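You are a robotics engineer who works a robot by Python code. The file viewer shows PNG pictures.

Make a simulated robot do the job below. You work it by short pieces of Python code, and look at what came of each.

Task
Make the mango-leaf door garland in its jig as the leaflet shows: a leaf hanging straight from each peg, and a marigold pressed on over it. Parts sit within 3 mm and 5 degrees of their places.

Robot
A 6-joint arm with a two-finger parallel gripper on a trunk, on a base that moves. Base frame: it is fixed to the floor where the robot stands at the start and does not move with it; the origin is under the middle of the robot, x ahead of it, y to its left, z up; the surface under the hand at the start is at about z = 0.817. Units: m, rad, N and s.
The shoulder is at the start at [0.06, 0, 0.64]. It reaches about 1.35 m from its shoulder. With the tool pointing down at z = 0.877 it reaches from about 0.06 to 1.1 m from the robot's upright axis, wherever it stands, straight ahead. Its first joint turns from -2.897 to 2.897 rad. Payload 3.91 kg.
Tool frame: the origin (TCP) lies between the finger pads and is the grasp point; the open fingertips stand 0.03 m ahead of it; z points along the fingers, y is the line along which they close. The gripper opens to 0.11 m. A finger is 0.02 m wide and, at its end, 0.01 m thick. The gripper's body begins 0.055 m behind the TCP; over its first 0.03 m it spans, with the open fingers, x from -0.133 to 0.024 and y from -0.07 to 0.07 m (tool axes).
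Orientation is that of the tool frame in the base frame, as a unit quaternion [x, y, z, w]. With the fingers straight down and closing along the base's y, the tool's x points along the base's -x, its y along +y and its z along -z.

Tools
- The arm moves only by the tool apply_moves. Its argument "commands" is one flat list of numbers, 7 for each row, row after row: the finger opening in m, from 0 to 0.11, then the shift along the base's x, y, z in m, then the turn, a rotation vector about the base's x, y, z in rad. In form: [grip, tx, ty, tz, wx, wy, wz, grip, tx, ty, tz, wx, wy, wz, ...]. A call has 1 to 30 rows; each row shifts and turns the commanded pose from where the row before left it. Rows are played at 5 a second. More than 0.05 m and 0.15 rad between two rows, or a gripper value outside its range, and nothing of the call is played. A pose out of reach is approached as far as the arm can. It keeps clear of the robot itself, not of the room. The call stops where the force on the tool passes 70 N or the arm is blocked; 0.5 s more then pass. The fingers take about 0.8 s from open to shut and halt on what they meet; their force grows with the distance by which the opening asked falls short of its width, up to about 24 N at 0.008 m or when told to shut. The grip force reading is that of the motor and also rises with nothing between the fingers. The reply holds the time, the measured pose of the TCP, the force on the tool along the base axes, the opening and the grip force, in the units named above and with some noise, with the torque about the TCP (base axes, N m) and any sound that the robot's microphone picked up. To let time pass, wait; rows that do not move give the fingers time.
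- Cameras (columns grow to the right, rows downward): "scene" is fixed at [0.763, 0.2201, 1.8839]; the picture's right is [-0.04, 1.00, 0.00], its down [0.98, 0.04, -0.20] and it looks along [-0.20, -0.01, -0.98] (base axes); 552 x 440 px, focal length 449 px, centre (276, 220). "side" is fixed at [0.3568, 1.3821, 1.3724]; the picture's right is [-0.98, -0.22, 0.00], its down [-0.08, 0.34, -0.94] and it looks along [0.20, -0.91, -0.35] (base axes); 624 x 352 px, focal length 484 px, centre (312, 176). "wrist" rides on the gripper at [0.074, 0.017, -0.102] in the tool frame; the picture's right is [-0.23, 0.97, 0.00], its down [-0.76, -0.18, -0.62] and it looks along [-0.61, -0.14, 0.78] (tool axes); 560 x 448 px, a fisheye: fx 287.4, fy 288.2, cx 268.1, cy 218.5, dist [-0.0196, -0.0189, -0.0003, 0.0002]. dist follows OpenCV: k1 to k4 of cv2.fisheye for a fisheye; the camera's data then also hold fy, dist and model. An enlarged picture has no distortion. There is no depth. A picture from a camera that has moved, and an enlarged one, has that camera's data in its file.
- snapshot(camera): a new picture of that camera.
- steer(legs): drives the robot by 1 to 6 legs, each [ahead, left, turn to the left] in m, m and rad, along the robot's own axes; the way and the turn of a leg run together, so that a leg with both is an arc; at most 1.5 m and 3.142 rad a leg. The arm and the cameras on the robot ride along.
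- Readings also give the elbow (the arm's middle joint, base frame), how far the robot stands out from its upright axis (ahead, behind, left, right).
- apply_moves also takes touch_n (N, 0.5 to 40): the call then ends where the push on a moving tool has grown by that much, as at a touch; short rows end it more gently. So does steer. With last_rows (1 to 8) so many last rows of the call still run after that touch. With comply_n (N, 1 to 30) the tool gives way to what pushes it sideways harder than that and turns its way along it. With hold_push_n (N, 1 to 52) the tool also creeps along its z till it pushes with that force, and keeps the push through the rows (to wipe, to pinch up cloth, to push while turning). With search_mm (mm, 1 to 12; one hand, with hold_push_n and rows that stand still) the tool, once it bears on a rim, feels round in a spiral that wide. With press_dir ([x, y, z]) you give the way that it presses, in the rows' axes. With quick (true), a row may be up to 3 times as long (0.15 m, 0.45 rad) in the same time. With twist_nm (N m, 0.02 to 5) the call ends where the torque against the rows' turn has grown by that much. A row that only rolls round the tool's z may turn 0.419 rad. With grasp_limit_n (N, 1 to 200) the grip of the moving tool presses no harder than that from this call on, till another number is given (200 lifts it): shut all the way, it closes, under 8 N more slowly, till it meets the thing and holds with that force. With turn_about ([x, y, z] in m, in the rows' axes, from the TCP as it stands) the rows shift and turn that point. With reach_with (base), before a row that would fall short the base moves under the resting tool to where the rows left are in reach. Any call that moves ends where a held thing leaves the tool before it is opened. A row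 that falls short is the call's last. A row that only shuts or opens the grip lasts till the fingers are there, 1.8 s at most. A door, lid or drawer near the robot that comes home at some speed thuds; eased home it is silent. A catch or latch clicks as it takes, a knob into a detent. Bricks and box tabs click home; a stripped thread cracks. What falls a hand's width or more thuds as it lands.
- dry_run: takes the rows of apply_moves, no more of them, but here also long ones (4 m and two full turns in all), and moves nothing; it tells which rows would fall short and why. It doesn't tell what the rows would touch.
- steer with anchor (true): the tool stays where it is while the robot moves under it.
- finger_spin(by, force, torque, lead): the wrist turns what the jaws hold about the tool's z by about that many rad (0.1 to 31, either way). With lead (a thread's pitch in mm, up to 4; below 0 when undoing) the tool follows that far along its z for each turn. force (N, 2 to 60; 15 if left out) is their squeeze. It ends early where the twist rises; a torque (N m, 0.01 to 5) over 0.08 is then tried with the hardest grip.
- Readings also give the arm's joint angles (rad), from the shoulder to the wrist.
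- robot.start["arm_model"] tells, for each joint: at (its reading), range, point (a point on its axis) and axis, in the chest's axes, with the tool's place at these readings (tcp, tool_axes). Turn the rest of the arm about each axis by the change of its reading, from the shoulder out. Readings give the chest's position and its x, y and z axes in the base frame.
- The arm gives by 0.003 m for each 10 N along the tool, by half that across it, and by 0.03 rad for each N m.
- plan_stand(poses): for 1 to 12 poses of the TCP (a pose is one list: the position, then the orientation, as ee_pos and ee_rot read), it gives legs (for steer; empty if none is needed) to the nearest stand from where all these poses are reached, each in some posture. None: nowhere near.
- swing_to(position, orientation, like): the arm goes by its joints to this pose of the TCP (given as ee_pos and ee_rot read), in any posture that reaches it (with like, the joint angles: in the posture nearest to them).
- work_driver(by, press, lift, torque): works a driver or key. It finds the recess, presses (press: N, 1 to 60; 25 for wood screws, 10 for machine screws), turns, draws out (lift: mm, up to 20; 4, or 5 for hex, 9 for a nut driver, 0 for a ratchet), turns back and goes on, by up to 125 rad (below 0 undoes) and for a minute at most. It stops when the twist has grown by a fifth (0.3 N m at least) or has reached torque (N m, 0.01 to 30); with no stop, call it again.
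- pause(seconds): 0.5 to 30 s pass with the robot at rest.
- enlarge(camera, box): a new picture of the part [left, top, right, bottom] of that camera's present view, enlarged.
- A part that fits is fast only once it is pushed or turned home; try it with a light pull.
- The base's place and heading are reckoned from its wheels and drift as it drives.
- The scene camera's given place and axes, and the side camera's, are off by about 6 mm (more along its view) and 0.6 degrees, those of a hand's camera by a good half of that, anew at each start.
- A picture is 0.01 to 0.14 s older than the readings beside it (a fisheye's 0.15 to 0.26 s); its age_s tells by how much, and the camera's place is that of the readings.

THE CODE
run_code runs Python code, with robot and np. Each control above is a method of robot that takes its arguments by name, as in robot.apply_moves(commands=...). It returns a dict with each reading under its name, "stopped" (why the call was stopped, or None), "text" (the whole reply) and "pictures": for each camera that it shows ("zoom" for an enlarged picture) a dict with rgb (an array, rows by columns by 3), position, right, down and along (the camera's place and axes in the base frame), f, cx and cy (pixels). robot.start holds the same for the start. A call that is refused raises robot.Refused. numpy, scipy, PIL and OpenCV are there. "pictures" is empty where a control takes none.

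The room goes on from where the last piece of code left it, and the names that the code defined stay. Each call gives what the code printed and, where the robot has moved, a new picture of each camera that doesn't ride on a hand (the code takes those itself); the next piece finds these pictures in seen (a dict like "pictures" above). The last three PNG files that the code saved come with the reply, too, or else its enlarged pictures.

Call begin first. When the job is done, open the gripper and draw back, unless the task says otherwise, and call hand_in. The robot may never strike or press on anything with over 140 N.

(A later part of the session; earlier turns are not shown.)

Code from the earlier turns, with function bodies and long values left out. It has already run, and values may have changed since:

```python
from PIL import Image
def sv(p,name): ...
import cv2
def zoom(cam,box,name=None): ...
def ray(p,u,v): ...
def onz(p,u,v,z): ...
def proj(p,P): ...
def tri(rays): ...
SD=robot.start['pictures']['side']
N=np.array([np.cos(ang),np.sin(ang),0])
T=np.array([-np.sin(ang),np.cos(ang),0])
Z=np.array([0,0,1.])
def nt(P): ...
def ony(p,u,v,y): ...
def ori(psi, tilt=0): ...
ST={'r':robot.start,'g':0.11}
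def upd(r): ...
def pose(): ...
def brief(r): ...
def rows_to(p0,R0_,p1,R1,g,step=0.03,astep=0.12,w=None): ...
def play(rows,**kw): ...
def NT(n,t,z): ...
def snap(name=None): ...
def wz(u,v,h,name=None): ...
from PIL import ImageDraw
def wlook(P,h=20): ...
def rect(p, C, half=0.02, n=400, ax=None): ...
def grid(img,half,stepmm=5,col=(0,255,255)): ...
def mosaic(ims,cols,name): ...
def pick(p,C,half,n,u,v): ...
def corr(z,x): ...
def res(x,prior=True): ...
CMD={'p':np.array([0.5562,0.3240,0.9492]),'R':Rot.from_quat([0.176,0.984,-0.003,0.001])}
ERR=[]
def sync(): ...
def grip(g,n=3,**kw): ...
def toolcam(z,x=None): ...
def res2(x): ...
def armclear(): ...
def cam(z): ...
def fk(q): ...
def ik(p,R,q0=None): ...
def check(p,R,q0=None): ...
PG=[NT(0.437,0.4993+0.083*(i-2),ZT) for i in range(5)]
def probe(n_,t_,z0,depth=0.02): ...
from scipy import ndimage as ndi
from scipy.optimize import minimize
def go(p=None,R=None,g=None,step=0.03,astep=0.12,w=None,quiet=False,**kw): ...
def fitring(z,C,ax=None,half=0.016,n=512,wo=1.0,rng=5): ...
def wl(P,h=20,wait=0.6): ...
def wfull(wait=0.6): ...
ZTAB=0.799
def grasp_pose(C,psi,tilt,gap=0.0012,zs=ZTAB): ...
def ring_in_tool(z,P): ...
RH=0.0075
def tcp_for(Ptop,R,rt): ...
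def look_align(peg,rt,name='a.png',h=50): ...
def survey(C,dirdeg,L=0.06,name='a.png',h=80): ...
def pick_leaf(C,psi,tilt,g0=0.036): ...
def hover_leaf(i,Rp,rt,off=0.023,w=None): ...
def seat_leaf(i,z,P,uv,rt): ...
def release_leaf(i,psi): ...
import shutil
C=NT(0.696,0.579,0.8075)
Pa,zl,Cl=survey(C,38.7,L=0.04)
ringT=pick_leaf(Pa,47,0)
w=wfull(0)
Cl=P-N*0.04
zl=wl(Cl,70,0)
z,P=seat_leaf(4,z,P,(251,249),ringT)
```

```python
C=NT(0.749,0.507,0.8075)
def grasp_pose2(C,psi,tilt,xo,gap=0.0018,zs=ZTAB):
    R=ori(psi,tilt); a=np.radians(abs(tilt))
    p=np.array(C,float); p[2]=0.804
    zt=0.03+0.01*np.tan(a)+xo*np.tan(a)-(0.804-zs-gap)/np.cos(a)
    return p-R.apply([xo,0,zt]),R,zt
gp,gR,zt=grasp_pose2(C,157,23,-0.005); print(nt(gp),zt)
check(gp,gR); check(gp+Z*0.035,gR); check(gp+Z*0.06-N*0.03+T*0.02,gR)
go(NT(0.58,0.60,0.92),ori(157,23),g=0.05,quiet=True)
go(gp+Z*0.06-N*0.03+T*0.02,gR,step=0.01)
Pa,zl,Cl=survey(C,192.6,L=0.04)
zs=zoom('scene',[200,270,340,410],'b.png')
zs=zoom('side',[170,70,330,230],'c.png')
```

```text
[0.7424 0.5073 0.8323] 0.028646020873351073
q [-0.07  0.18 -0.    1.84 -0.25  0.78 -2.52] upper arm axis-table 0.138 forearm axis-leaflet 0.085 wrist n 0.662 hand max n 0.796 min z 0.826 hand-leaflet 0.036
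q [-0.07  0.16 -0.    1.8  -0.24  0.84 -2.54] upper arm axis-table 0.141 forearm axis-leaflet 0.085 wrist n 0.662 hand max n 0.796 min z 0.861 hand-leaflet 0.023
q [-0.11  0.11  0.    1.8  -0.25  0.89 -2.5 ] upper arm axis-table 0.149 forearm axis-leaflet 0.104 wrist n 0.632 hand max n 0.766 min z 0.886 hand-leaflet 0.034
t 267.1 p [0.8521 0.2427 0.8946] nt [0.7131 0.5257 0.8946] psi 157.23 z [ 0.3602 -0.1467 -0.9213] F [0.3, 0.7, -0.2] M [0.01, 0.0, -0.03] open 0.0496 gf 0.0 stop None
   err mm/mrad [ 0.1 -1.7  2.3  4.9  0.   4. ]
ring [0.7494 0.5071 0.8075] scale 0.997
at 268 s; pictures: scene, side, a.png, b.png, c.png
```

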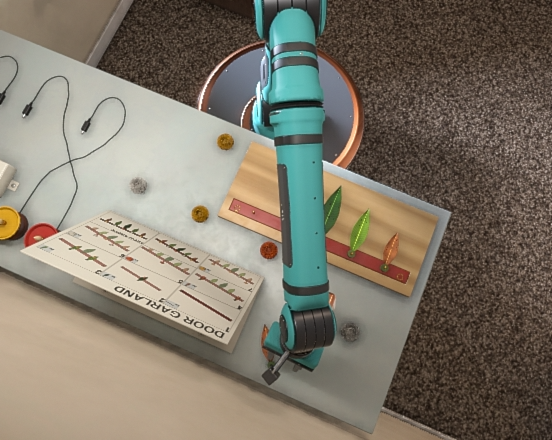

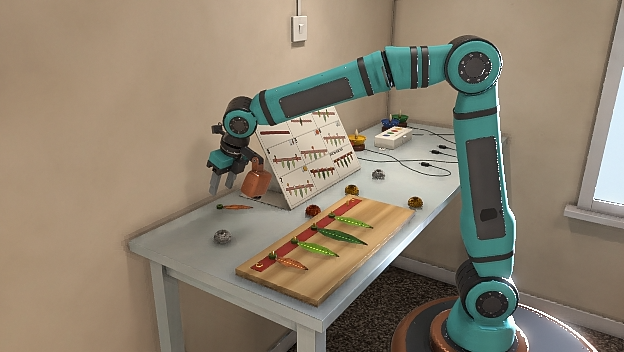

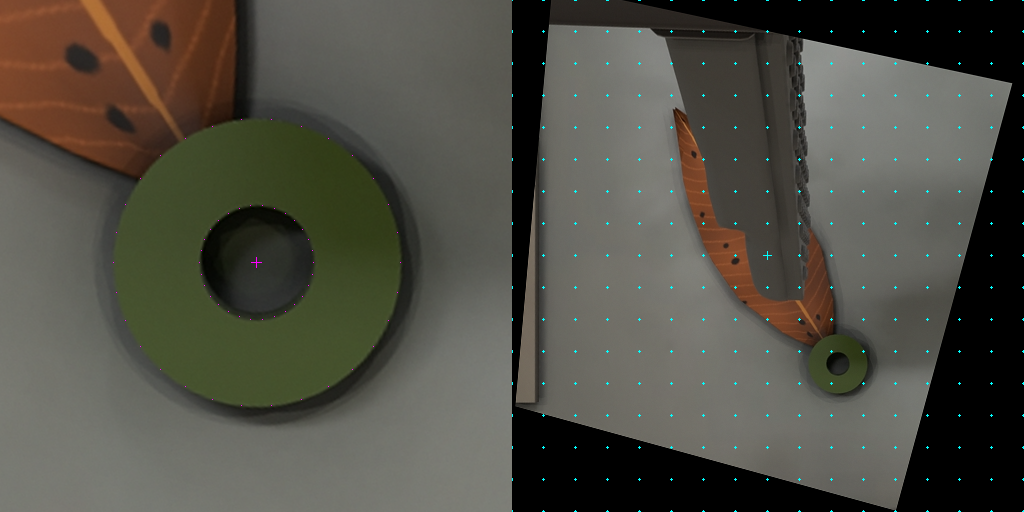

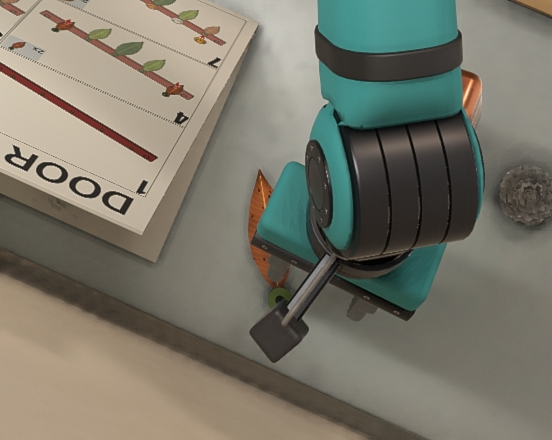

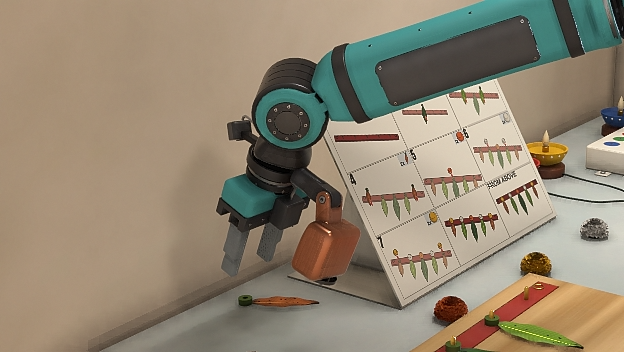

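```python
zs=zoom('scene',[200,270,340,410])
for a in [(277,362),(250,335),(305,338)]: print('cam corner',nt(onz(zs,*a,1.04)))
print('ring by scene',nt(onz(zs,279,298,0.8075)),'table edge by scene',nt(onz(zs,100,290,0.80)))
gp,gR,zt=grasp_pose2(Pa,157,23,-0.005)
go(gp+Z*0.03+T*0.01-N*0.01,gR,g=0.03,step=0.005,touch_n=4)
go(gp+Z*0.012,gR,step=0.003,touch_n=4)
z=wl(Pa,45); P,s_,im=fitring(z,Pa); brief(ST['r'])
want=z['tp']+z['tR'].apply([-0.005,0,zt]); d=P-want; print(nt(P),nt(d)); 
mosaic([im,cv2.resize(z['rgb'],(512,512))],2,'a.png')
zs=zoom('scene',[200,270,340,410],'b.png')
zs=zoom('side',[170,90,330,250],'c.png')
```

```text
cam corner [0.7575 0.5127 1.04  ]
cam corner [0.75   0.4928 1.04  ]
cam corner [0.7394 0.5223 1.04  ]
ring by scene [0.7491 0.5076 0.8075] table edge by scene [0.7957 0.3842 0.8   ]
t 269.8 p [0.8675 0.2259 0.862 ] nt [0.7335 0.5154 0.862 ] psi 157.09 z [ 0.3578 -0.1486 -0.9219] F [-0.4, 0.3, 0.6] M [0.0, -0.03, -0.01] open 0.0305 gf 0.1 stop None
   err mm/mrad [-0.1 -2.1 -0.3  3.8  2.3  1.6]
t 271.8 p [0.8741 0.2126 0.8444] nt [0.7443 0.5053 0.8444] psi 157.09 z [ 0.3578 -0.1486 -0.9219] F [0.1, -0.4, -1.1] M [0.01, -0.01, 0.01] open 0.0305 gf 0.0 stop None
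   err mm/mrad [ 0.6 -2.5  0.1  3.8  2.3  1.6]
t 272.4 p [0.8741 0.2127 0.8443] nt [0.7443 0.5053 0.8443] psi 157.09 z [ 0.3578 -0.1486 -0.9219] F [0.2, 0.3, 0.6] M [0.01, -0.05, 0.0] open 0.0305 gf 0.1 stop None
[0.7496 0.506  0.8075] [-0.0006  0.0005 -0.0089]
at 272 s; pictures: scene, side, a.png, b.png, c.png
```

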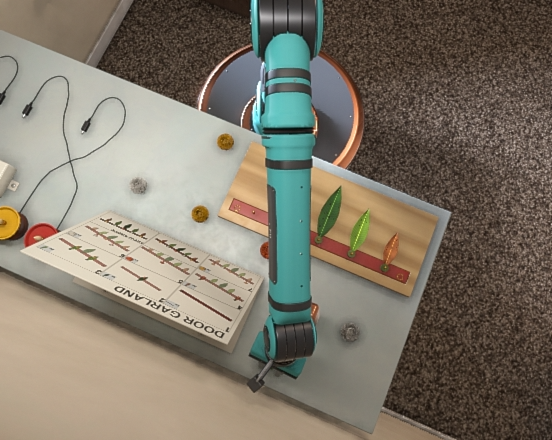

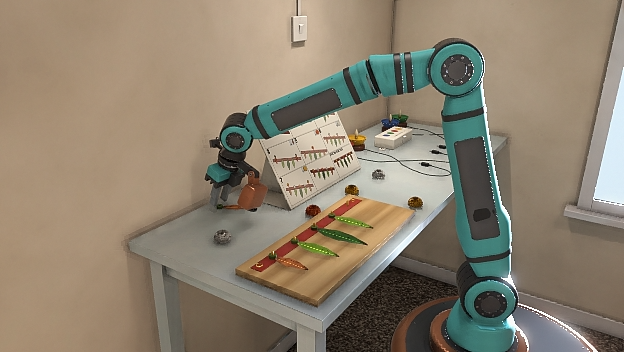

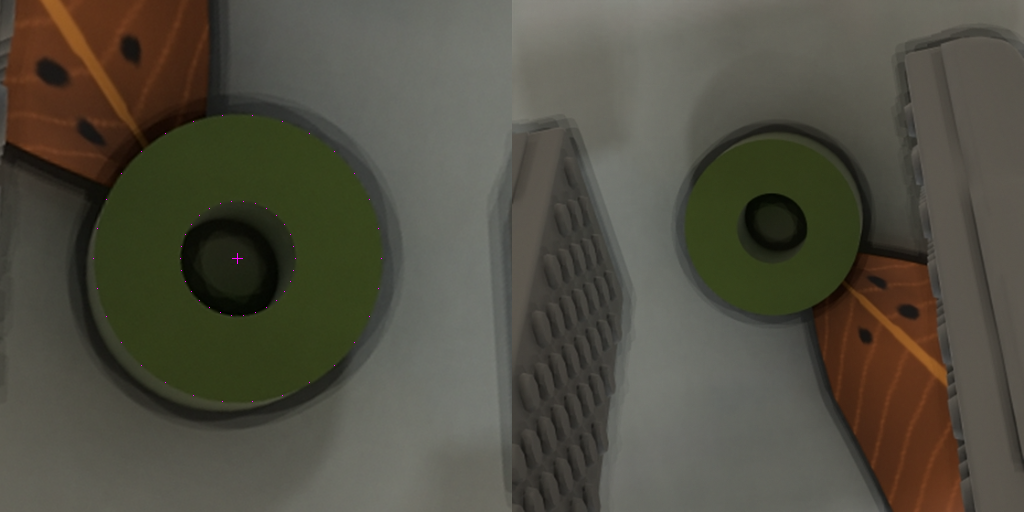

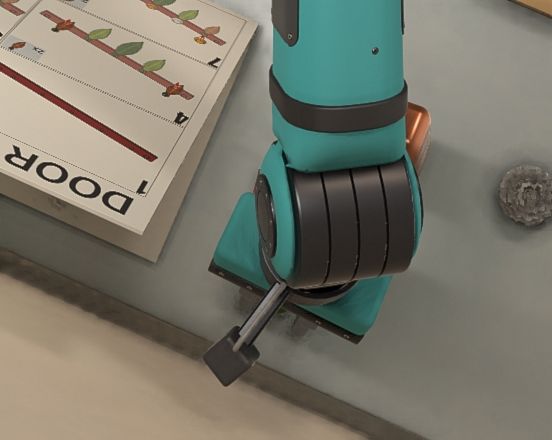

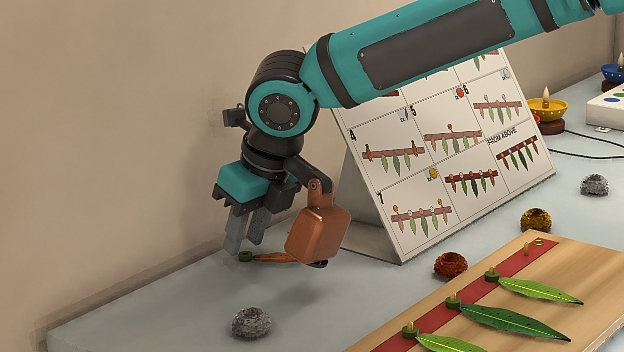

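```python
d[2]=0
go(CMD['p']+d+N*0.0005,quiet=True)
r=go(CMD['p']-Z*0.015,step=0.001,touch_n=2.5)
go(CMD['p']+Z*(0.0006 if r['stopped'] else 0.003),quiet=True)
grip(0.0,6,grasp_limit_n=15)
z=wl(Pa,45); P,s_,im=fitring(z,Pa); rt=ring_in_tool(z,P); print(nt(P),s_,rt)
go(CMD['p']+Z*0.01,step=0.004,quiet=True)
go(CMD['p']+Z*0.02+T*0.02-N*0.02,step=0.005,quiet=True)
z2=wl(CMD['p']+CMD['R'].apply(rt),45); P2,s2_,im2=fitring(z2,z2['tp']+z2['tR'].apply(rt)); ringT=ring_in_tool(z2,P2); print(nt(P2),s2_,ringT); brief(ST['r'])
mosaic([im,im2],2,'a.png')
zs=zoom('side',[190,160,290,230],'b.png')
```

```text
STOP stopped in row 16: the force on the tool changed by as much as was asked; the commanded pose now lies on the row's line, as far along as the tool got
t 276.7 p [0.8738 0.2122 0.8317] nt [0.7442 0.5048 0.8317] psi 157.20 z [ 0.358  -0.1483 -0.9219] F [1.0, 0.0, 1.3] M [-0.02, -0.03, -0.02] open 0.0305 gf 0.2 stop stopped in row 16: the force on the tool changed by as much as was asked; the commanded pose now lies on the row's line, as far along as the tool got
t 279.0 p [0.874  0.2125 0.8322] nt [0.7442 0.5051 0.8322] psi 157.09 z [ 0.3596 -0.1489 -0.9211] F [0.2, -0.4, 0.1] M [-0.03, 0.0, -0.03] open 0.0174 gf 13.9 stop None
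[0.7494 0.506  0.8075] 1.000015323272656 [-0.0039  0.      0.025 ]
[0.7295 0.5257 0.8378] 0.9943166330073288 [-0.0039 -0.      0.025 ]
t 282.9 p [0.8612 0.2389 0.8629] nt [0.723  0.5254 0.8629] psi 157.05 z [ 0.3595 -0.1511 -0.9208] F [1.1, 0.4, -0.5] M [0.02, -0.01, 0.0] open 0.0174 gf 13.6 stop None
at 283 s; pictures: scene, side, a.png, b.png
```

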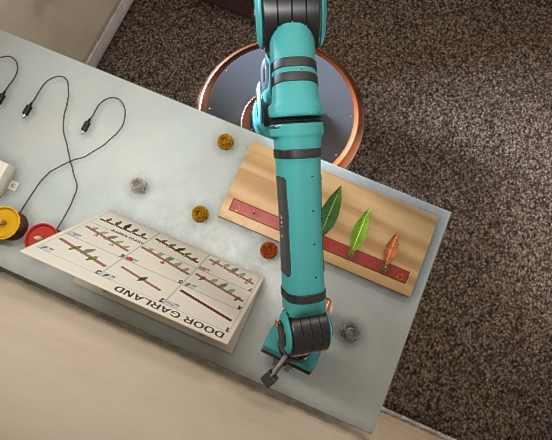

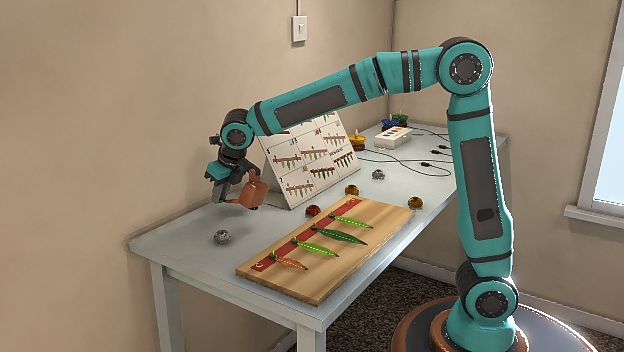

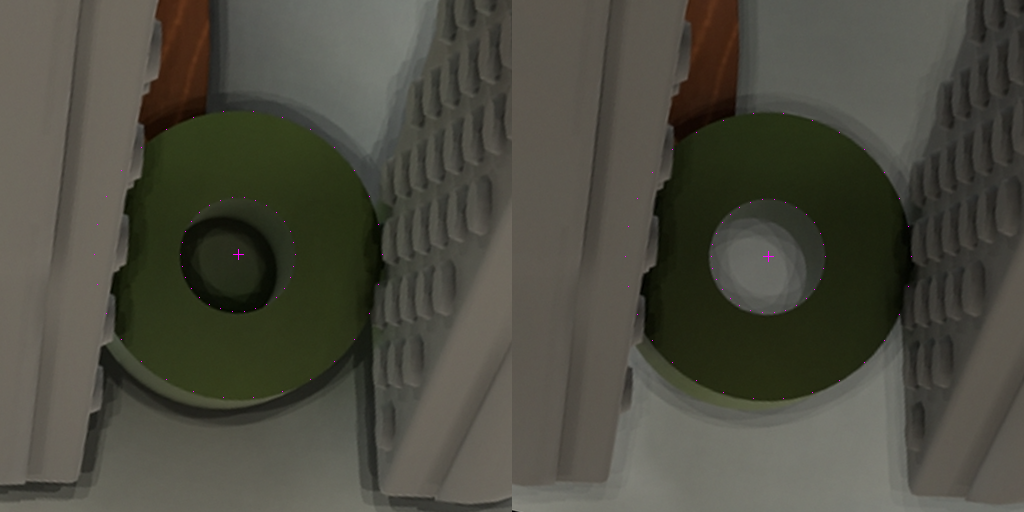

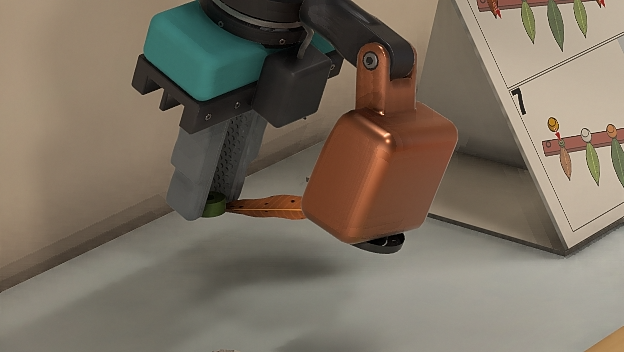

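```python
go(NT(0.66,0.56,0.91),step=0.015,quiet=True)
go(NT(0.47,0.55,0.92),quiet=True)
Rp=ori(124.3,23)
check(tcp_for(PG[0]-Z*0.009,Rp,ringT),Rp)
p=CMD['p'].copy()
pp=tcp_for(PG[0]+Z*(RH+0.004),Rp,ringT)+0.018*np.array([np.cos(np.radians(124.3)),np.sin(np.radians(124.3)),0])
go(np.array([pp[0],pp[1],0.92]),Rp,quiet=True)
go(pp,Rp,step=0.01,touch_n=4)
z,P=look_align(PG[0],ringT)
zs=zoom('side',[300,160,400,230],'b.png')
zs=zoom('scene',[200,140,320,240],'c.png')
```

```text
q [-0.06 -0.39  0.    2.36 -0.41  1.   -1.92] upper arm axis-table 0.179 forearm axis-leaflet 0.146 wrist n 0.368 hand max n 0.479 min z 0.843 hand-leaflet 0.133
t 291.0 p [0.5108 0.1702 0.8698] nt [0.4188 0.3383 0.8698] psi 124.36 z [ 0.2249 -0.329  -0.9172] F [-0.3, 0.9, 0.0] M [0.0, 0.0, -0.02] open 0.0174 gf 14.2 stop None
   err mm/mrad [ 0.3 -0.6  0.1 -7.  -4.8  1. ]
ring top [0.4246 0.3343 0.8454] scale 1.003 in tool [-0.0039  0.      0.025 ]
t 291.6 p [0.5108 0.1702 0.8699] nt [0.4188 0.3383 0.8699] psi 124.36 z [ 0.2249 -0.329  -0.9172] F [0.0, 0.1, -0.2] M [-0.02, 0.02, 0.0] open 0.0174 gf 14.5 stop None
at 292 s; pictures: scene, side, a.png, b.png, c.png
```

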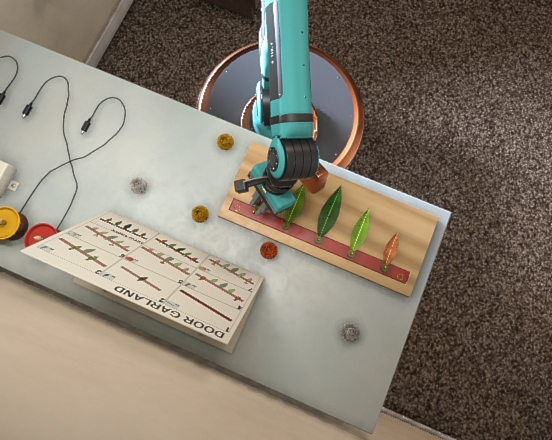

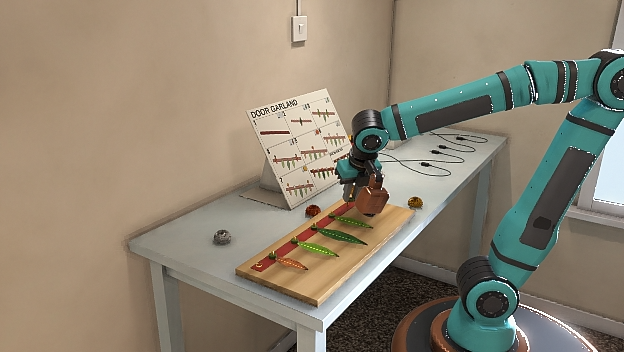

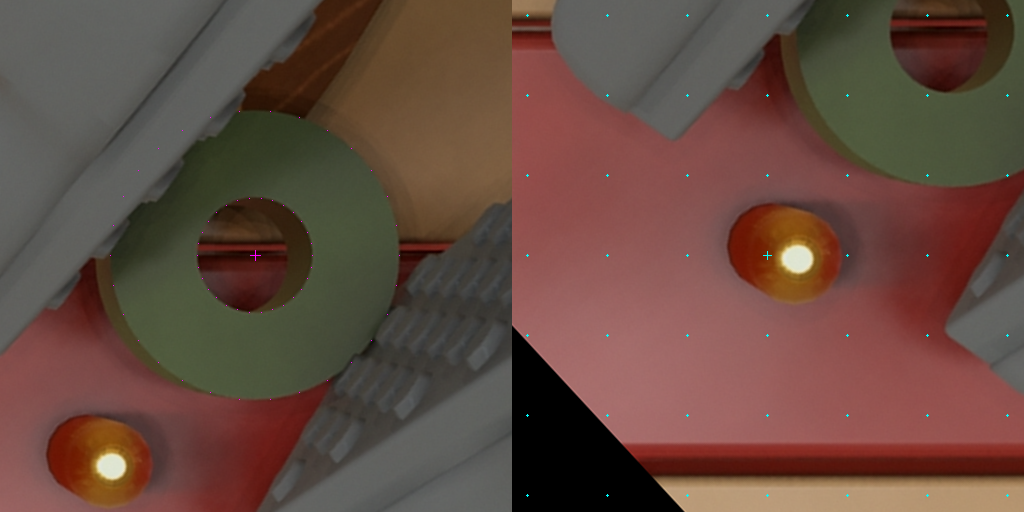

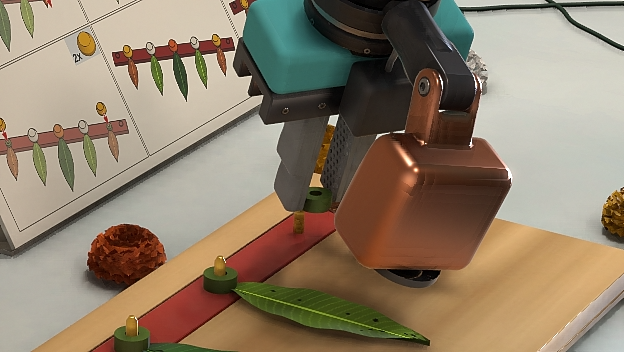

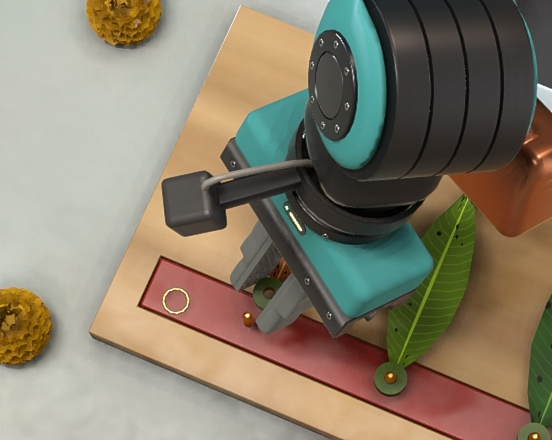

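```python
z,P=seat_leaf(0,z,P,(285,259),ringT)
shutil.copy('a.png','b.png')
if abs(P[2]-0.8243)<0.002:
    grip(0.028,4)
    go(CMD['p']+Z*0.03,step=0.01,quiet=True)
    go(NT(0.40,PG[0]@T,0.95),ori(140,10),g=0.08,quiet=True)
    zl=wl(PG[0]-N*0.04-Z*0.015,90)
    Cl=PG[0]-N*0.05; Cl[2]=0.820
    mosaic([grid(rect(zl,Cl,0.08,640),0.08,10)],1,'a.png')
```

```text
shift [ 0.0138 -0.0077  0.    ]
t 295.1 p [0.5199 0.1568 0.8597] nt [0.4321 0.3289 0.8597] psi 124.36 z [ 0.2249 -0.329  -0.9172] F [-1.2, 0.1, -0.5] M [0.01, 0.0, 0.0] open 0.0174 gf 13.8 stop None
   err mm/mrad [-0.9 -2.  -0.  -7.  -4.8  1. ]
STOP stopped in row 14: the force on the tool changed by as much as was asked; the commanded pose now lies on the row's line, as far along as the tool got
t 298.4 p [0.5207 0.1569 0.849 ] nt [0.4328 0.3293 0.849 ] psi 124.36 z [ 0.2249 -0.329  -0.9172] F [-0.2, 0.4, 0.1] M [-0.04, -0.01, 0.0] open 0.0174 gf 13.9 stop stopped in row 14: the force on the tool changed by as much as was asked; the commanded pose now lies on the row's line, as far along as the tool got
ring top [0.4376 0.3264 0.8241] scale 1.001 in tool [-0.0039 -0.      0.025 ]
t 299.0 p [0.5207 0.1569 0.8491] nt [0.4328 0.3293 0.8491] psi 124.36 z [ 0.2249 -0.329  -0.9172] F [-0.3, -0.6, 0.5] M [-0.01, -0.01, 0.0] open 0.0174 gf 13.6 stop None
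t 300.2 p [0.5206 0.1568 0.8491] nt [0.4327 0.3292 0.8491] psi 124.35 z [ 0.2232 -0.3282 -0.9179] F [0.2, 0.0, 0.0] M [0.01, -0.05, 0.0] open 0.0282 gf 0.0 stop None
at 303 s; pictures: scene, side, b.png, a.png
```

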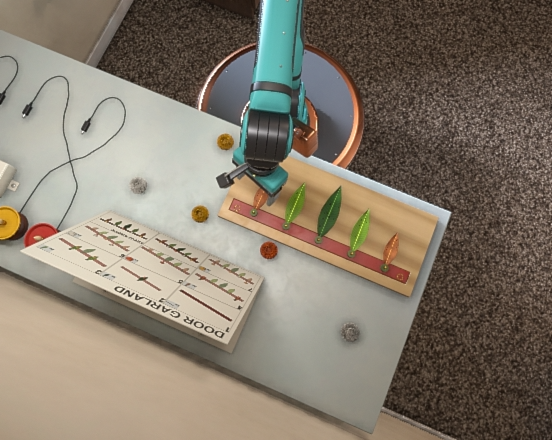

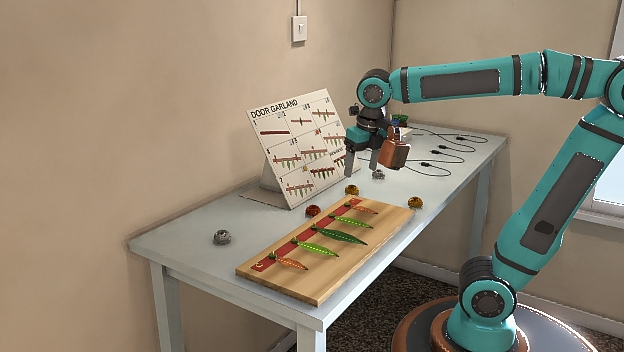

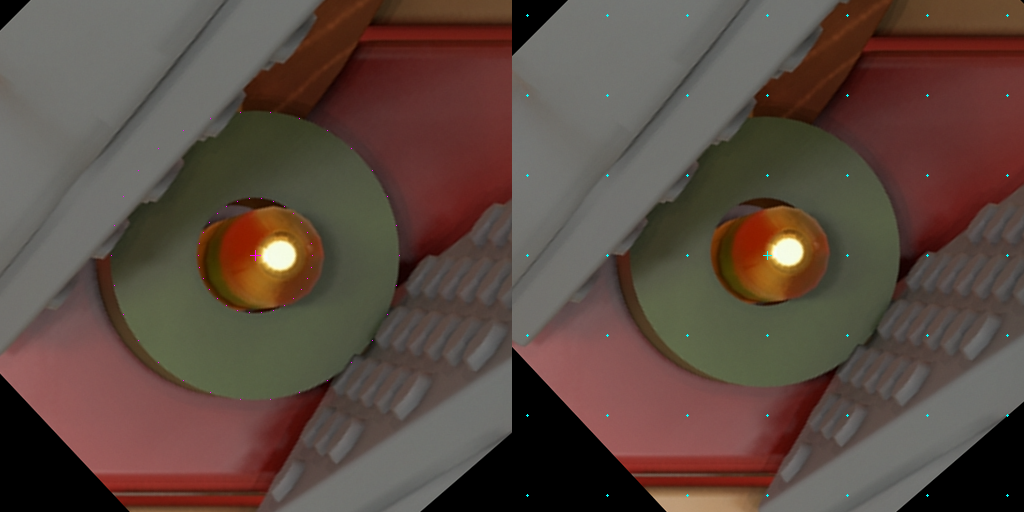

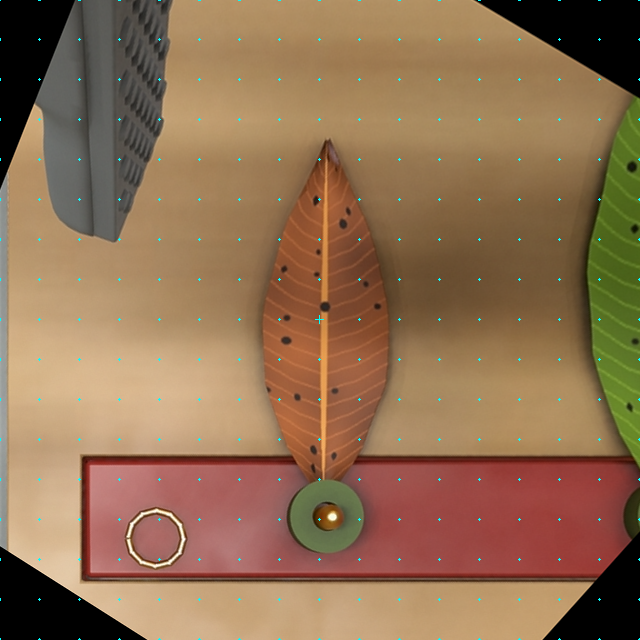

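```python
CM=NT(0.508,0.399,0.812)
go(NT(0.47,0.399,0.93),ori(150,0),g=0.07)
za=wl(CM,40)
z1=zoom('side',[295,200,331,222]); z2=zoom('side',[204,226,240,248])
mosaic([z1['rgb'],z2['rgb']],1,'b.png')
mosaic([grid(rect(za,CM,0.03,600),0.03,5),cv2.resize(za['rgb'],(600,600))],2,'a.png')
print({k:v for k,v in z2.items() if k!='rgb'})
```

```text
t 304.5 p [0.5791 0.2081 0.9292] nt [0.4695 0.3977 0.9292] psi 149.87 z [ 0.0053 -0.0035 -1.    ] F [-0.2, -0.2, 0.1] M [-0.02, 0.0, 0.02] open 0.0695 gf 0.1 stop None
   err mm/mrad [-0.9 -1.  -0.8 -3.5 -5.3 -2.2]
{'position': array([0.3568, 1.3821, 1.3724]), 'right': array([-0.976 , -0.2178,  0.    ]), 'down': array([-0.0766,  0.3433, -0.9361]), 'along': array([ 0.2039, -0.9136, -0.3518]), 'f': 7736.9, 'cx': 1752.0, 'cy': -800.0, 'age_s': 0.063}
at 305 s; pictures: scene, side, b.png, a.png
```

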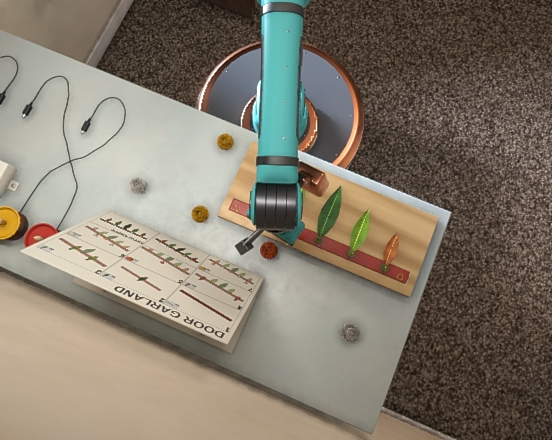

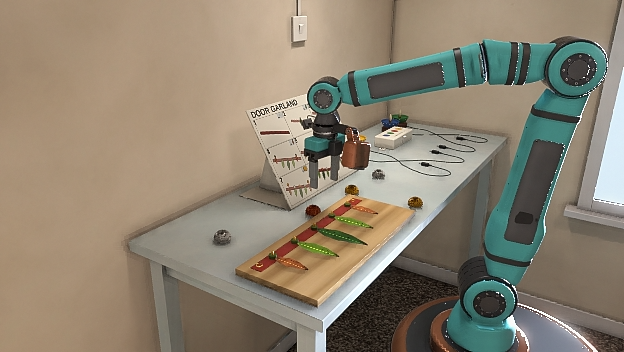

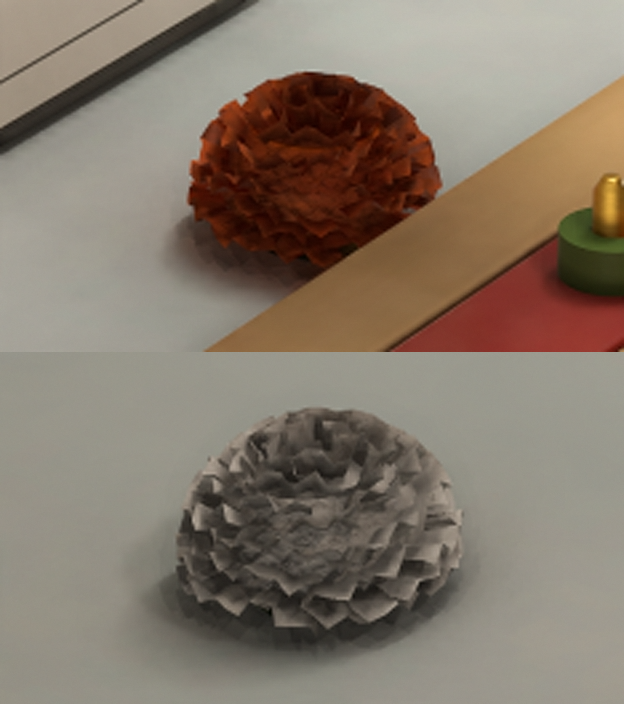

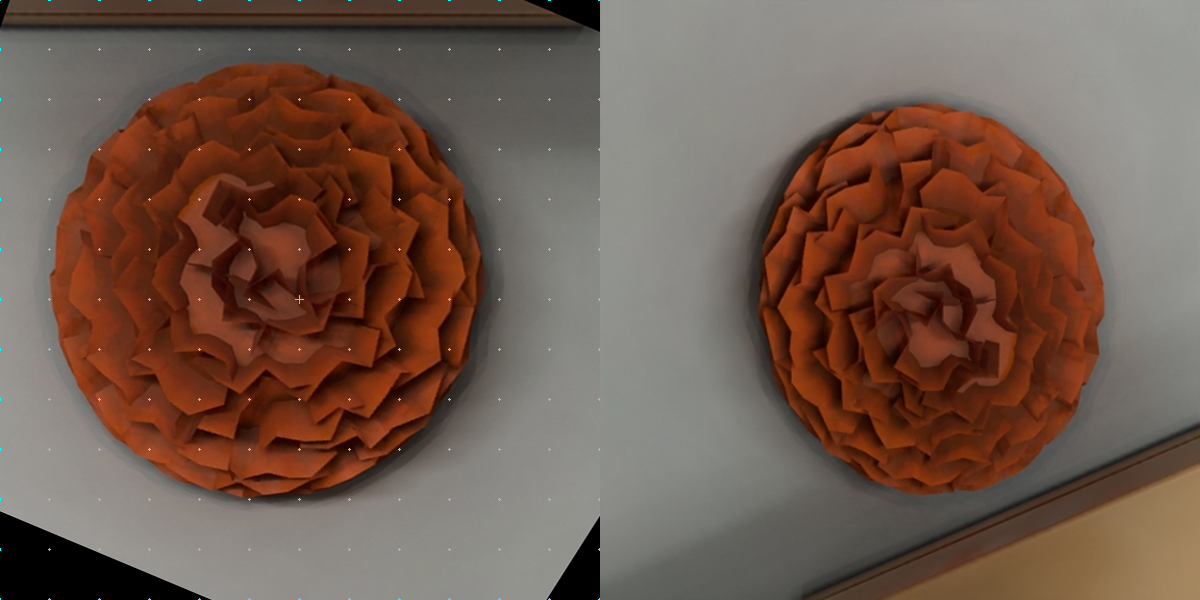

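```python
def fitflower(z,C,half=0.032,n=512,rng=8,r0=21.3):
    img=rect(z,C,half,n); k=n/(2*half*1000)
    f=ndi.gaussian_filter(np.log(img.astype(float)+10),(1.0,1.0,0))
    th=np.linspace(0,2*np.pi,180,endpoint=False); cs=np.cos(th); sn=np.sin(th)
    def samp(cx,cy,r): return np.stack([ndi.map_coordinates(f[...,c],[cy+r*sn,cx+r*cs],order=1,mode='nearest') for c in range(3)],1)
    def score(x):
        cx,cy,r=x
        a=samp(cx,cy,(r-0.5)*k); b=samp(cx,cy,(r+0.5)*k); c=samp(cx,cy,(r+1.5)*k)
        return -(np.sqrt(np.linalg.norm(a-b,axis=1))-0.7*np.sqrt(np.linalg.norm(c-b,axis=1))).mean()
    c0=(n-1)/2; g_=np.arange(-rng,rng+.01,0.5)*k
    best=sorted([(score((c0+a,c0+b,r0)),c0+a,c0+b) for a in g_ for b in g_])[:3]
    o=min([minimize(score,[b[1],b[2],r0],method='Nelder-Mead',options=dict(initial_simplex=np.array([b[1],b[2],r0])+np.array([[0,0,0],[3,0,0],[0,3,0],[0,0,0.3]]),xatol=0.01,fatol=1e-5)) for b in best],key=lambda o:o.fun)
    cx,cy,r=o.x
    P=C+T*(cx-c0)/k/1000+N*(cy-c0)/k/1000
    im=Image.fromarray(img); d=ImageDraw.Draw(im)
    for t_ in th[::4]:
        x_,y_=cx+r*k*np.cos(t_),cy+r*k*np.sin(t_); d.rectangle([x_-0.5,y_-0.5,x_+0.5,y_+0.5],fill=(0,255,255))
    d.line([cx-5,cy,cx+5,cy],fill=(0,255,255)); d.line([cx,cy-5,cx,cy+5],fill=(0,255,255))
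    return P,r,np.array(im)
CM[2]=0.808
Pa,ra,ia=fitflower(za,CM); print(nt(Pa),ra,nt(za['position']))
go(NT(0.49,0.40,0.90),ori(150,0),g=0.07)
zb=wl(Pa,45); Pb,rb,ib=fitflower(zb,Pa); print(nt(Pb),rb,nt(zb['position']))
mosaic([ia,ib],2,'a.png')
for psi in (140,150,159.5): check(NT(0.506,0.396,0.832),ori(psi))
```

```text
[0.5056 0.3962 0.808 ] 22.008877152413746 [0.5383 0.3675 1.0327]
t 306.0 p [0.5981 0.2011 0.9008] nt [0.4898 0.3978 0.9008] psi 149.62 z [ 0.0053 -0.0035 -1.    ] F [0.9, 0.2, 0.0] M [0.01, 0.0, -0.02] open 0.0695 gf 0.1 stop None
   err mm/mrad [-1.  -2.   0.8 -3.5 -5.3 -6.6]
[0.5039 0.3959 0.808 ] 21.338716351175343 [0.5579 0.3679 1.0035]
q [ 0.02 -0.14 -0.    2.16 -0.    1.12 -2.46] upper arm axis-table 0.179 forearm axis-leaflet 0.072 wrist n 0.506 hand max n 0.602 min z 0.882 hand-leaflet 0.035
q [ 0.02 -0.14  0.    2.16 -0.    1.12 -2.64] upper arm axis-table 0.179 forearm axis-leaflet 0.072 wrist n 0.506 hand max n 0.605 min z 0.882 hand-leaflet 0.032
q [ 0.02 -0.14  0.    2.16 -0.    1.12 -2.8 ] upper arm axis-table 0.179 forearm axis-leaflet 0.072 wrist n 0.506 hand max n 0.606 min z 0.882 hand-leaflet 0.032
at 307 s; pictures: scene, side, a.png
```

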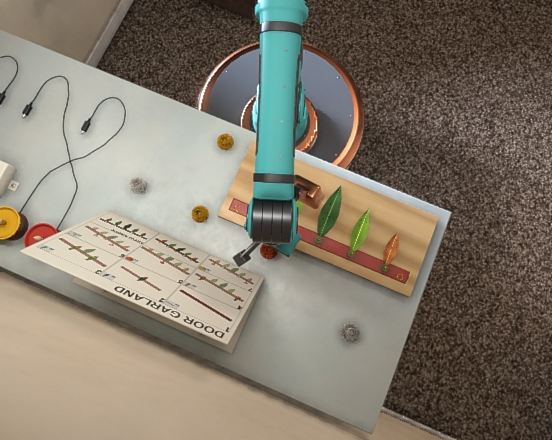

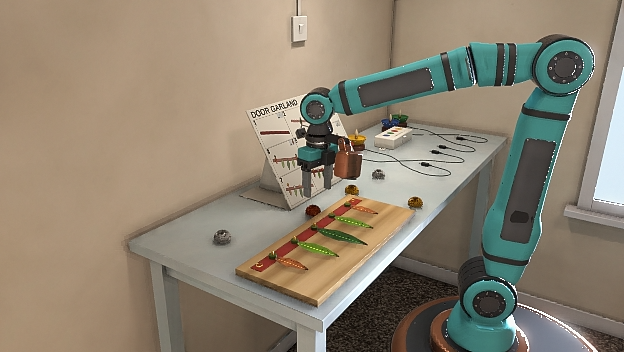

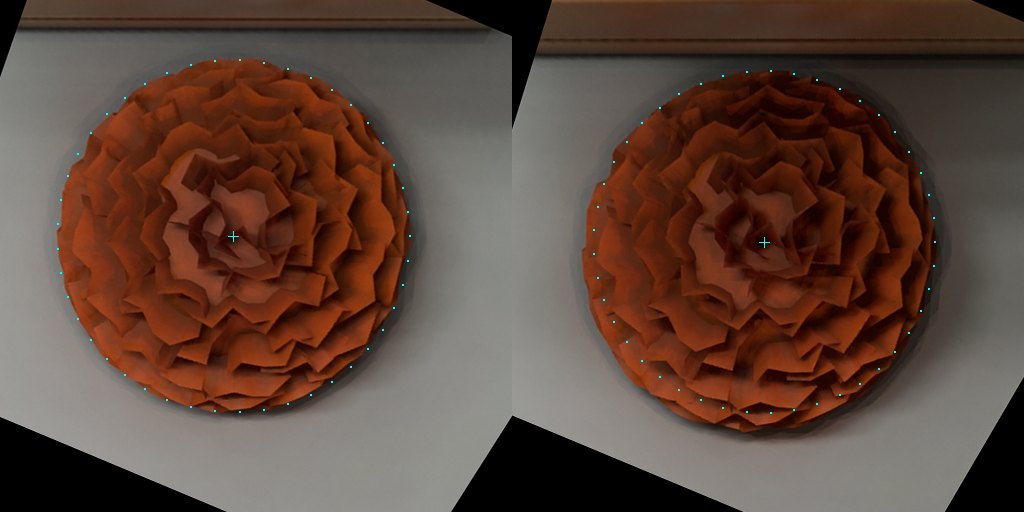

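```python
print(np.array(ERR[-4:])*1000)
CM=NT(0.5060,0.3955,0.811)
def settle_to(p,R,n=3):
    # correct the steady offset between tracked command and measured pose
    go(p,R,quiet=True)
    z=wfull(0.5); 
    pm=(3*z['tp']-z['cmd'])/2
    return pm-CMD['p'], z
def pick_flower(CM,psi,zg=0.8325,lim=15):
    R=ori(psi)
    go(np.array([CM[0],CM[1],0.885]),R,g=0.06,quiet=True)
    es=[]
    for zz in (0.875,0.868,0.862):
        go(np.array([CM[0],CM[1],zz]),R,quiet=True)
        z=wfull(0.5); tip=(3*z['tp']-z['cmd'])/2+z['tR'].apply([0,0,0.02])
        es.append(tip-(CMD['p']-Z*0.02))
    e=np.mean(es,0); print('offset',nt(e)*1000,'z axis',z['tR'].apply([0,0,1]))
    r=go(np.array([CM[0],CM[1],zg])-e,R,step=0.004,touch_n=3)
    z0=wl(CM,70); 
    grip(0.0,7,grasp_limit_n=lim)
    z1=wl(CM,70); brief(ST['r'])
    ft=ring_in_tool(z1,CM); print('flower in tool',ft)
    go(CMD['p']+Z*0.04,step=0.005,quiet=True)
    z2=wl(CM+Z*0.04,70); brief(ST['r'])
    mosaic([cv2.resize(q['rgb'],(448,448)) for q in (z0,z1,z2)],3,'a.png')
    return ft,(z0,z1,z2)
ft,FZ=pick_flower(CM,155)
u,v=proj(SD,CM+Z*0.04)[0]; zs=zoom('side',[round(u-40),round(v-25),round(u+40),round(v+25)],'b.png')
```

```text
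[[ 0.0453 -2.2988 -0.2    -4.3452 -3.9345  1.1671]
 [-1.4272 -1.9774  1.      1.9945 -5.2005 -0.1848]
 [-0.8687 -1.0347 -0.8    -3.4834 -5.2759 -2.2422]
 [-0.9523 -1.9673  0.8    -3.485  -5.2783 -6.6248]]
offset [-0.0673 -2.3078  0.1349] z axis [ 0.0005 -0.0008 -1.    ]
t 313.1 p [0.6131 0.1918 0.8323] nt [0.5071 0.3944 0.8323] psi 154.93 z [ 0.0015 -0.0024 -1.    ] F [0.4, -0.2, -1.3] M [-0.01, 0.0, 0.06] open 0.0597 gf 0.2 stop None
   err mm/mrad [-0.2 -3.6 -0.1 -2.4 -1.5 -1.2]
t 315.9 p [0.6127 0.1916 0.832 ] nt [0.5068 0.394  0.832 ] psi 154.93 z [-0.0024 -0.0015 -1.    ] F [0.8, -0.2, 0.3] M [-0.04, 0.01, -0.02] open 0.0409 gf 14.0 stop None
t 316.5 p [0.6127 0.1916 0.832 ] nt [0.5068 0.394  0.832 ] psi 154.93 z [-0.0024 -0.0015 -1.    ] F [1.1, -0.4, -0.6] M [0.01, 0.0, 0.01] open 0.0409 gf 13.9 stop None
flower in tool [-0.     -0.      0.0207]
t 319.3 p [0.6133 0.1942 0.8711] nt [0.5065 0.3967 0.8711] psi 154.93 z [-0.0024 -0.0015 -1.    ] F [-0.2, -0.5, -0.9] M [-0.01, -0.02, 0.01] open 0.0409 gf 13.8 stop None
at 319 s; pictures: scene, side, a.png, b.png
```

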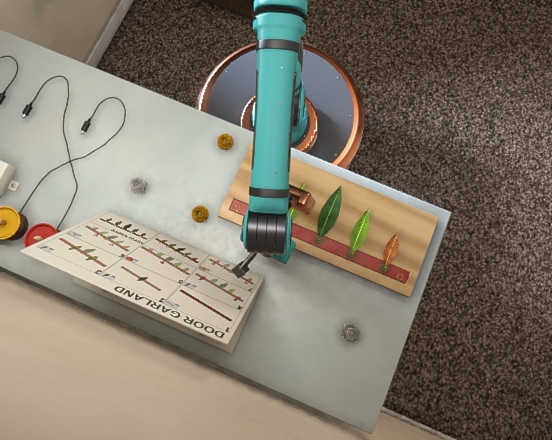

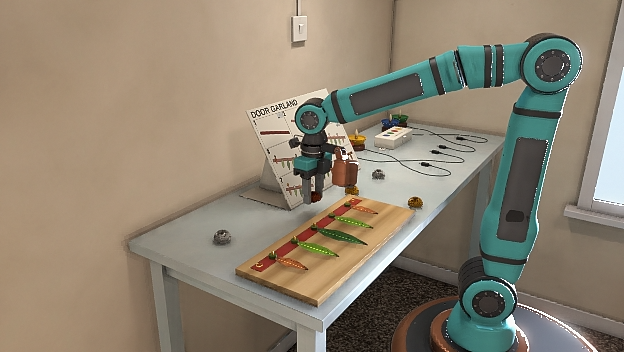

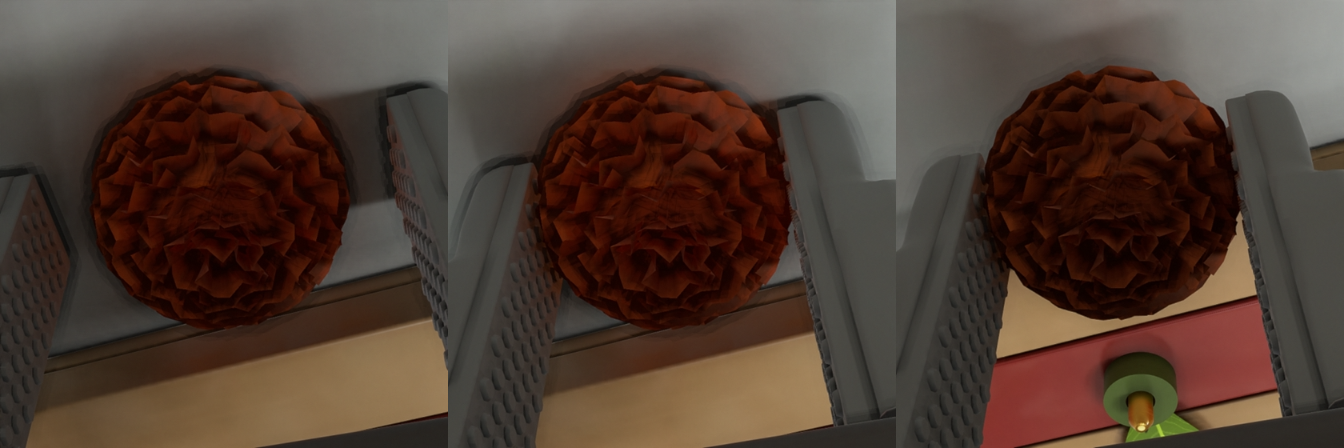

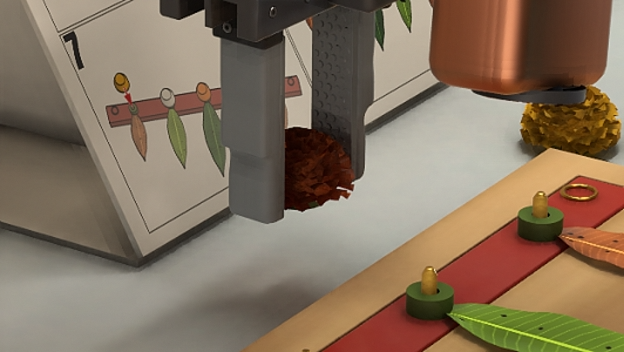

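```python
FB=np.array([0,0,0.032])
def hover_flower(i,psi,fb,off=0.024):
    R=ori(psi); dv=np.array([np.cos(np.radians(psi)),np.sin(np.radians(psi)),0])
    p=CMD['p'].copy(); p[2]=max(p[2],0.90); go(p,quiet=True)
    pp=PG[i]+Z*0.004+dv*off-R.apply(fb)
    go(np.array([pp[0],pp[1],p[2]]),R,quiet=True)
    go(pp,R,step=0.012)
    z=wl(PG[i],36); brief(ST['r'])
    zz=wl(PG[i]+dv*0.012,80,0)
    mosaic([grid(rect(z,PG[i],0.016,512),0.016),cv2.resize(zz['rgb'],(512,512))],2,'a.png')
    return z
z=hover_flower(2,155,FB)
```

```text
t 322.7 p [0.5622 0.3177 0.8687] nt [0.4153 0.4945 0.8687] psi 154.93 z [-0.0024 -0.0015 -1.    ] F [0.1, -0.7, 0.4] M [0.0, 0.01, -0.02] open 0.0409 gf 13.7 stop None
   err mm/mrad [-0.1 -3.  -1.  -1.5  2.4 -1.2]
t 323.3 p [0.562  0.318  0.8689] nt [0.415  0.4947 0.8689] psi 154.93 z [-0.0024 -0.0015 -1.    ] F [0.2, -0.5, 0.0] M [0.01, 0.03, 0.02] open 0.0409 gf 13.6 stop None
at 323 s; pictures: scene, side, a.png
```

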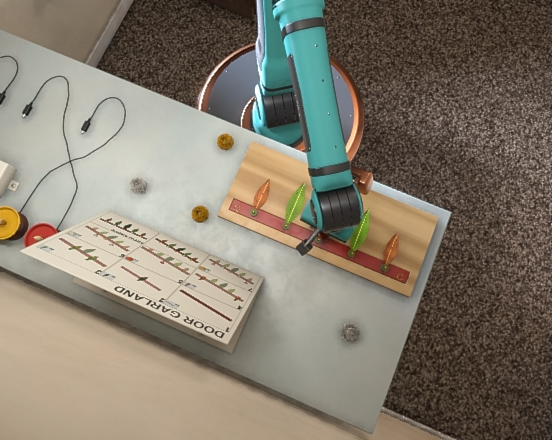

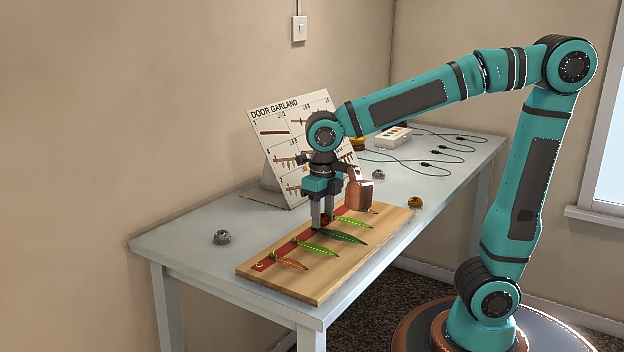

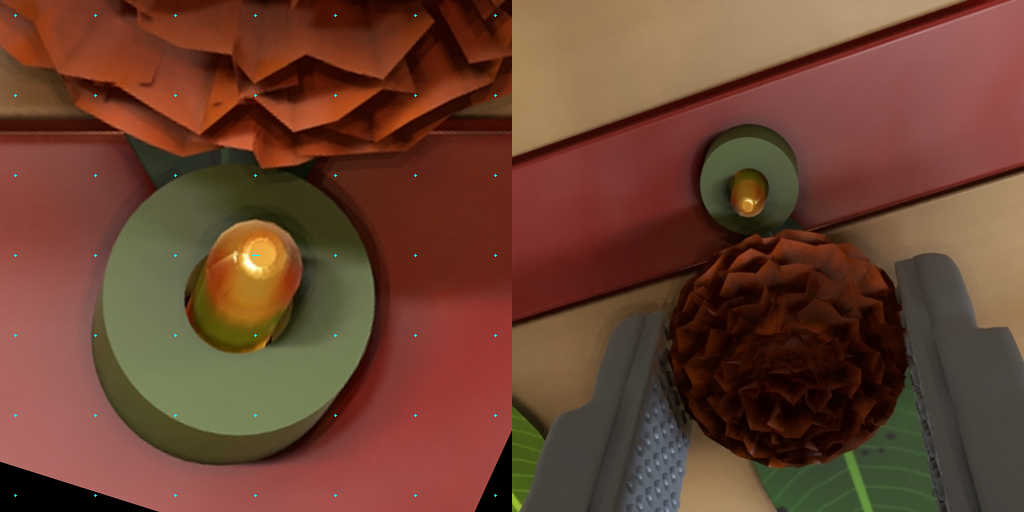

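```python
def over_peg(i,z,uv,fb):
    pk=pick(z,PG[i],0.016,512,*uv); d=pk-(z['tp']+z['tR'].apply(fb)); print('shift',nt(d)); d[2]=0
    go(CMD['p']+d,step=0.008)
    r=go(CMD['p']-Z*0.016,step=0.001,touch_n=3)
    print('flower bottom z %.4f'%(r['ee_pos'][2]-fb[2]))
    return r
r=over_peg(2,z,(261,250),FB)
print(r['text'])
zz=wl(PG[2],70); sv(zz,'a.png')
u,v=proj(SD,PG[2])[0]; zs=zoom('side',[round(u-40),round(v-25),round(u+40),round(v+25)],'b.png')
```

```text
shift [ 0.0231  0.0002 -0.0038]
t 324.4 p [0.5838 0.3112 0.8695] nt [0.4378 0.4959 0.8695] psi 154.93 z [-0.0024 -0.0015 -1.    ] F [0.3, -0.1, -0.6] M [-0.04, -0.01, -0.02] open 0.0409 gf 13.9 stop None
   err mm/mrad [-0.2 -1.6 -0.2 -1.5  2.4 -1.2]
STOP stopped in row 17: the force on the tool changed by as much as was asked; the commanded pose now lies on the row's line, as far along as the tool got
t 328.2 p [0.5839 0.3102 0.8553] nt [0.4383 0.495  0.8553] psi 154.93 z [-0.0009 -0.0039 -1.    ] F [0.0, -0.8, 1.4] M [-0.05, -0.01, 0.01] open 0.0409 gf 13.8 stop stopped in row 17: the force on the tool changed by as much as was asked; the commanded pose now lies on the row's line, as far along as the tool got
flower bottom z 0.8233
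t: 328.2
ee_pos: [0.5839, 0.3102, 0.8553]
ee_rot: [0.976, -0.217, 0.0, 0.002]
wrist_force: [0.0, -0.8, 1.4]
moment: [-0.05, -0.01, 0.01]
opening: 0.0409
grasp_force: 13.8
joint angles: [-0.241, -0.187, 0.0, 2.152, -0.003, 1.176, -2.461]
elbow: [0.0721, 0.1872, 1.2302]
joints allow a turn about the tool's z of: [5.411, -0.524]
robot x, y, heading: [0.0759, 0.2044, 0.003]
stands out: [0.592, 0.305, 0.305, 0.305]
chest position: [0.1379, 0.2024, 0.6395]
chest axes: [[1.0, -0.0005, -0.002], [0.0005, 1.0, -0.0002], [0.002, 0.0002, 1.0]]
heard: snap
stopped in row 17: the force on the tool changed by as much as was asked; the commanded pose now lies on the row's line, as far along as the tool got
at 329 s; pictures: scene, side, a.png, b.png
```

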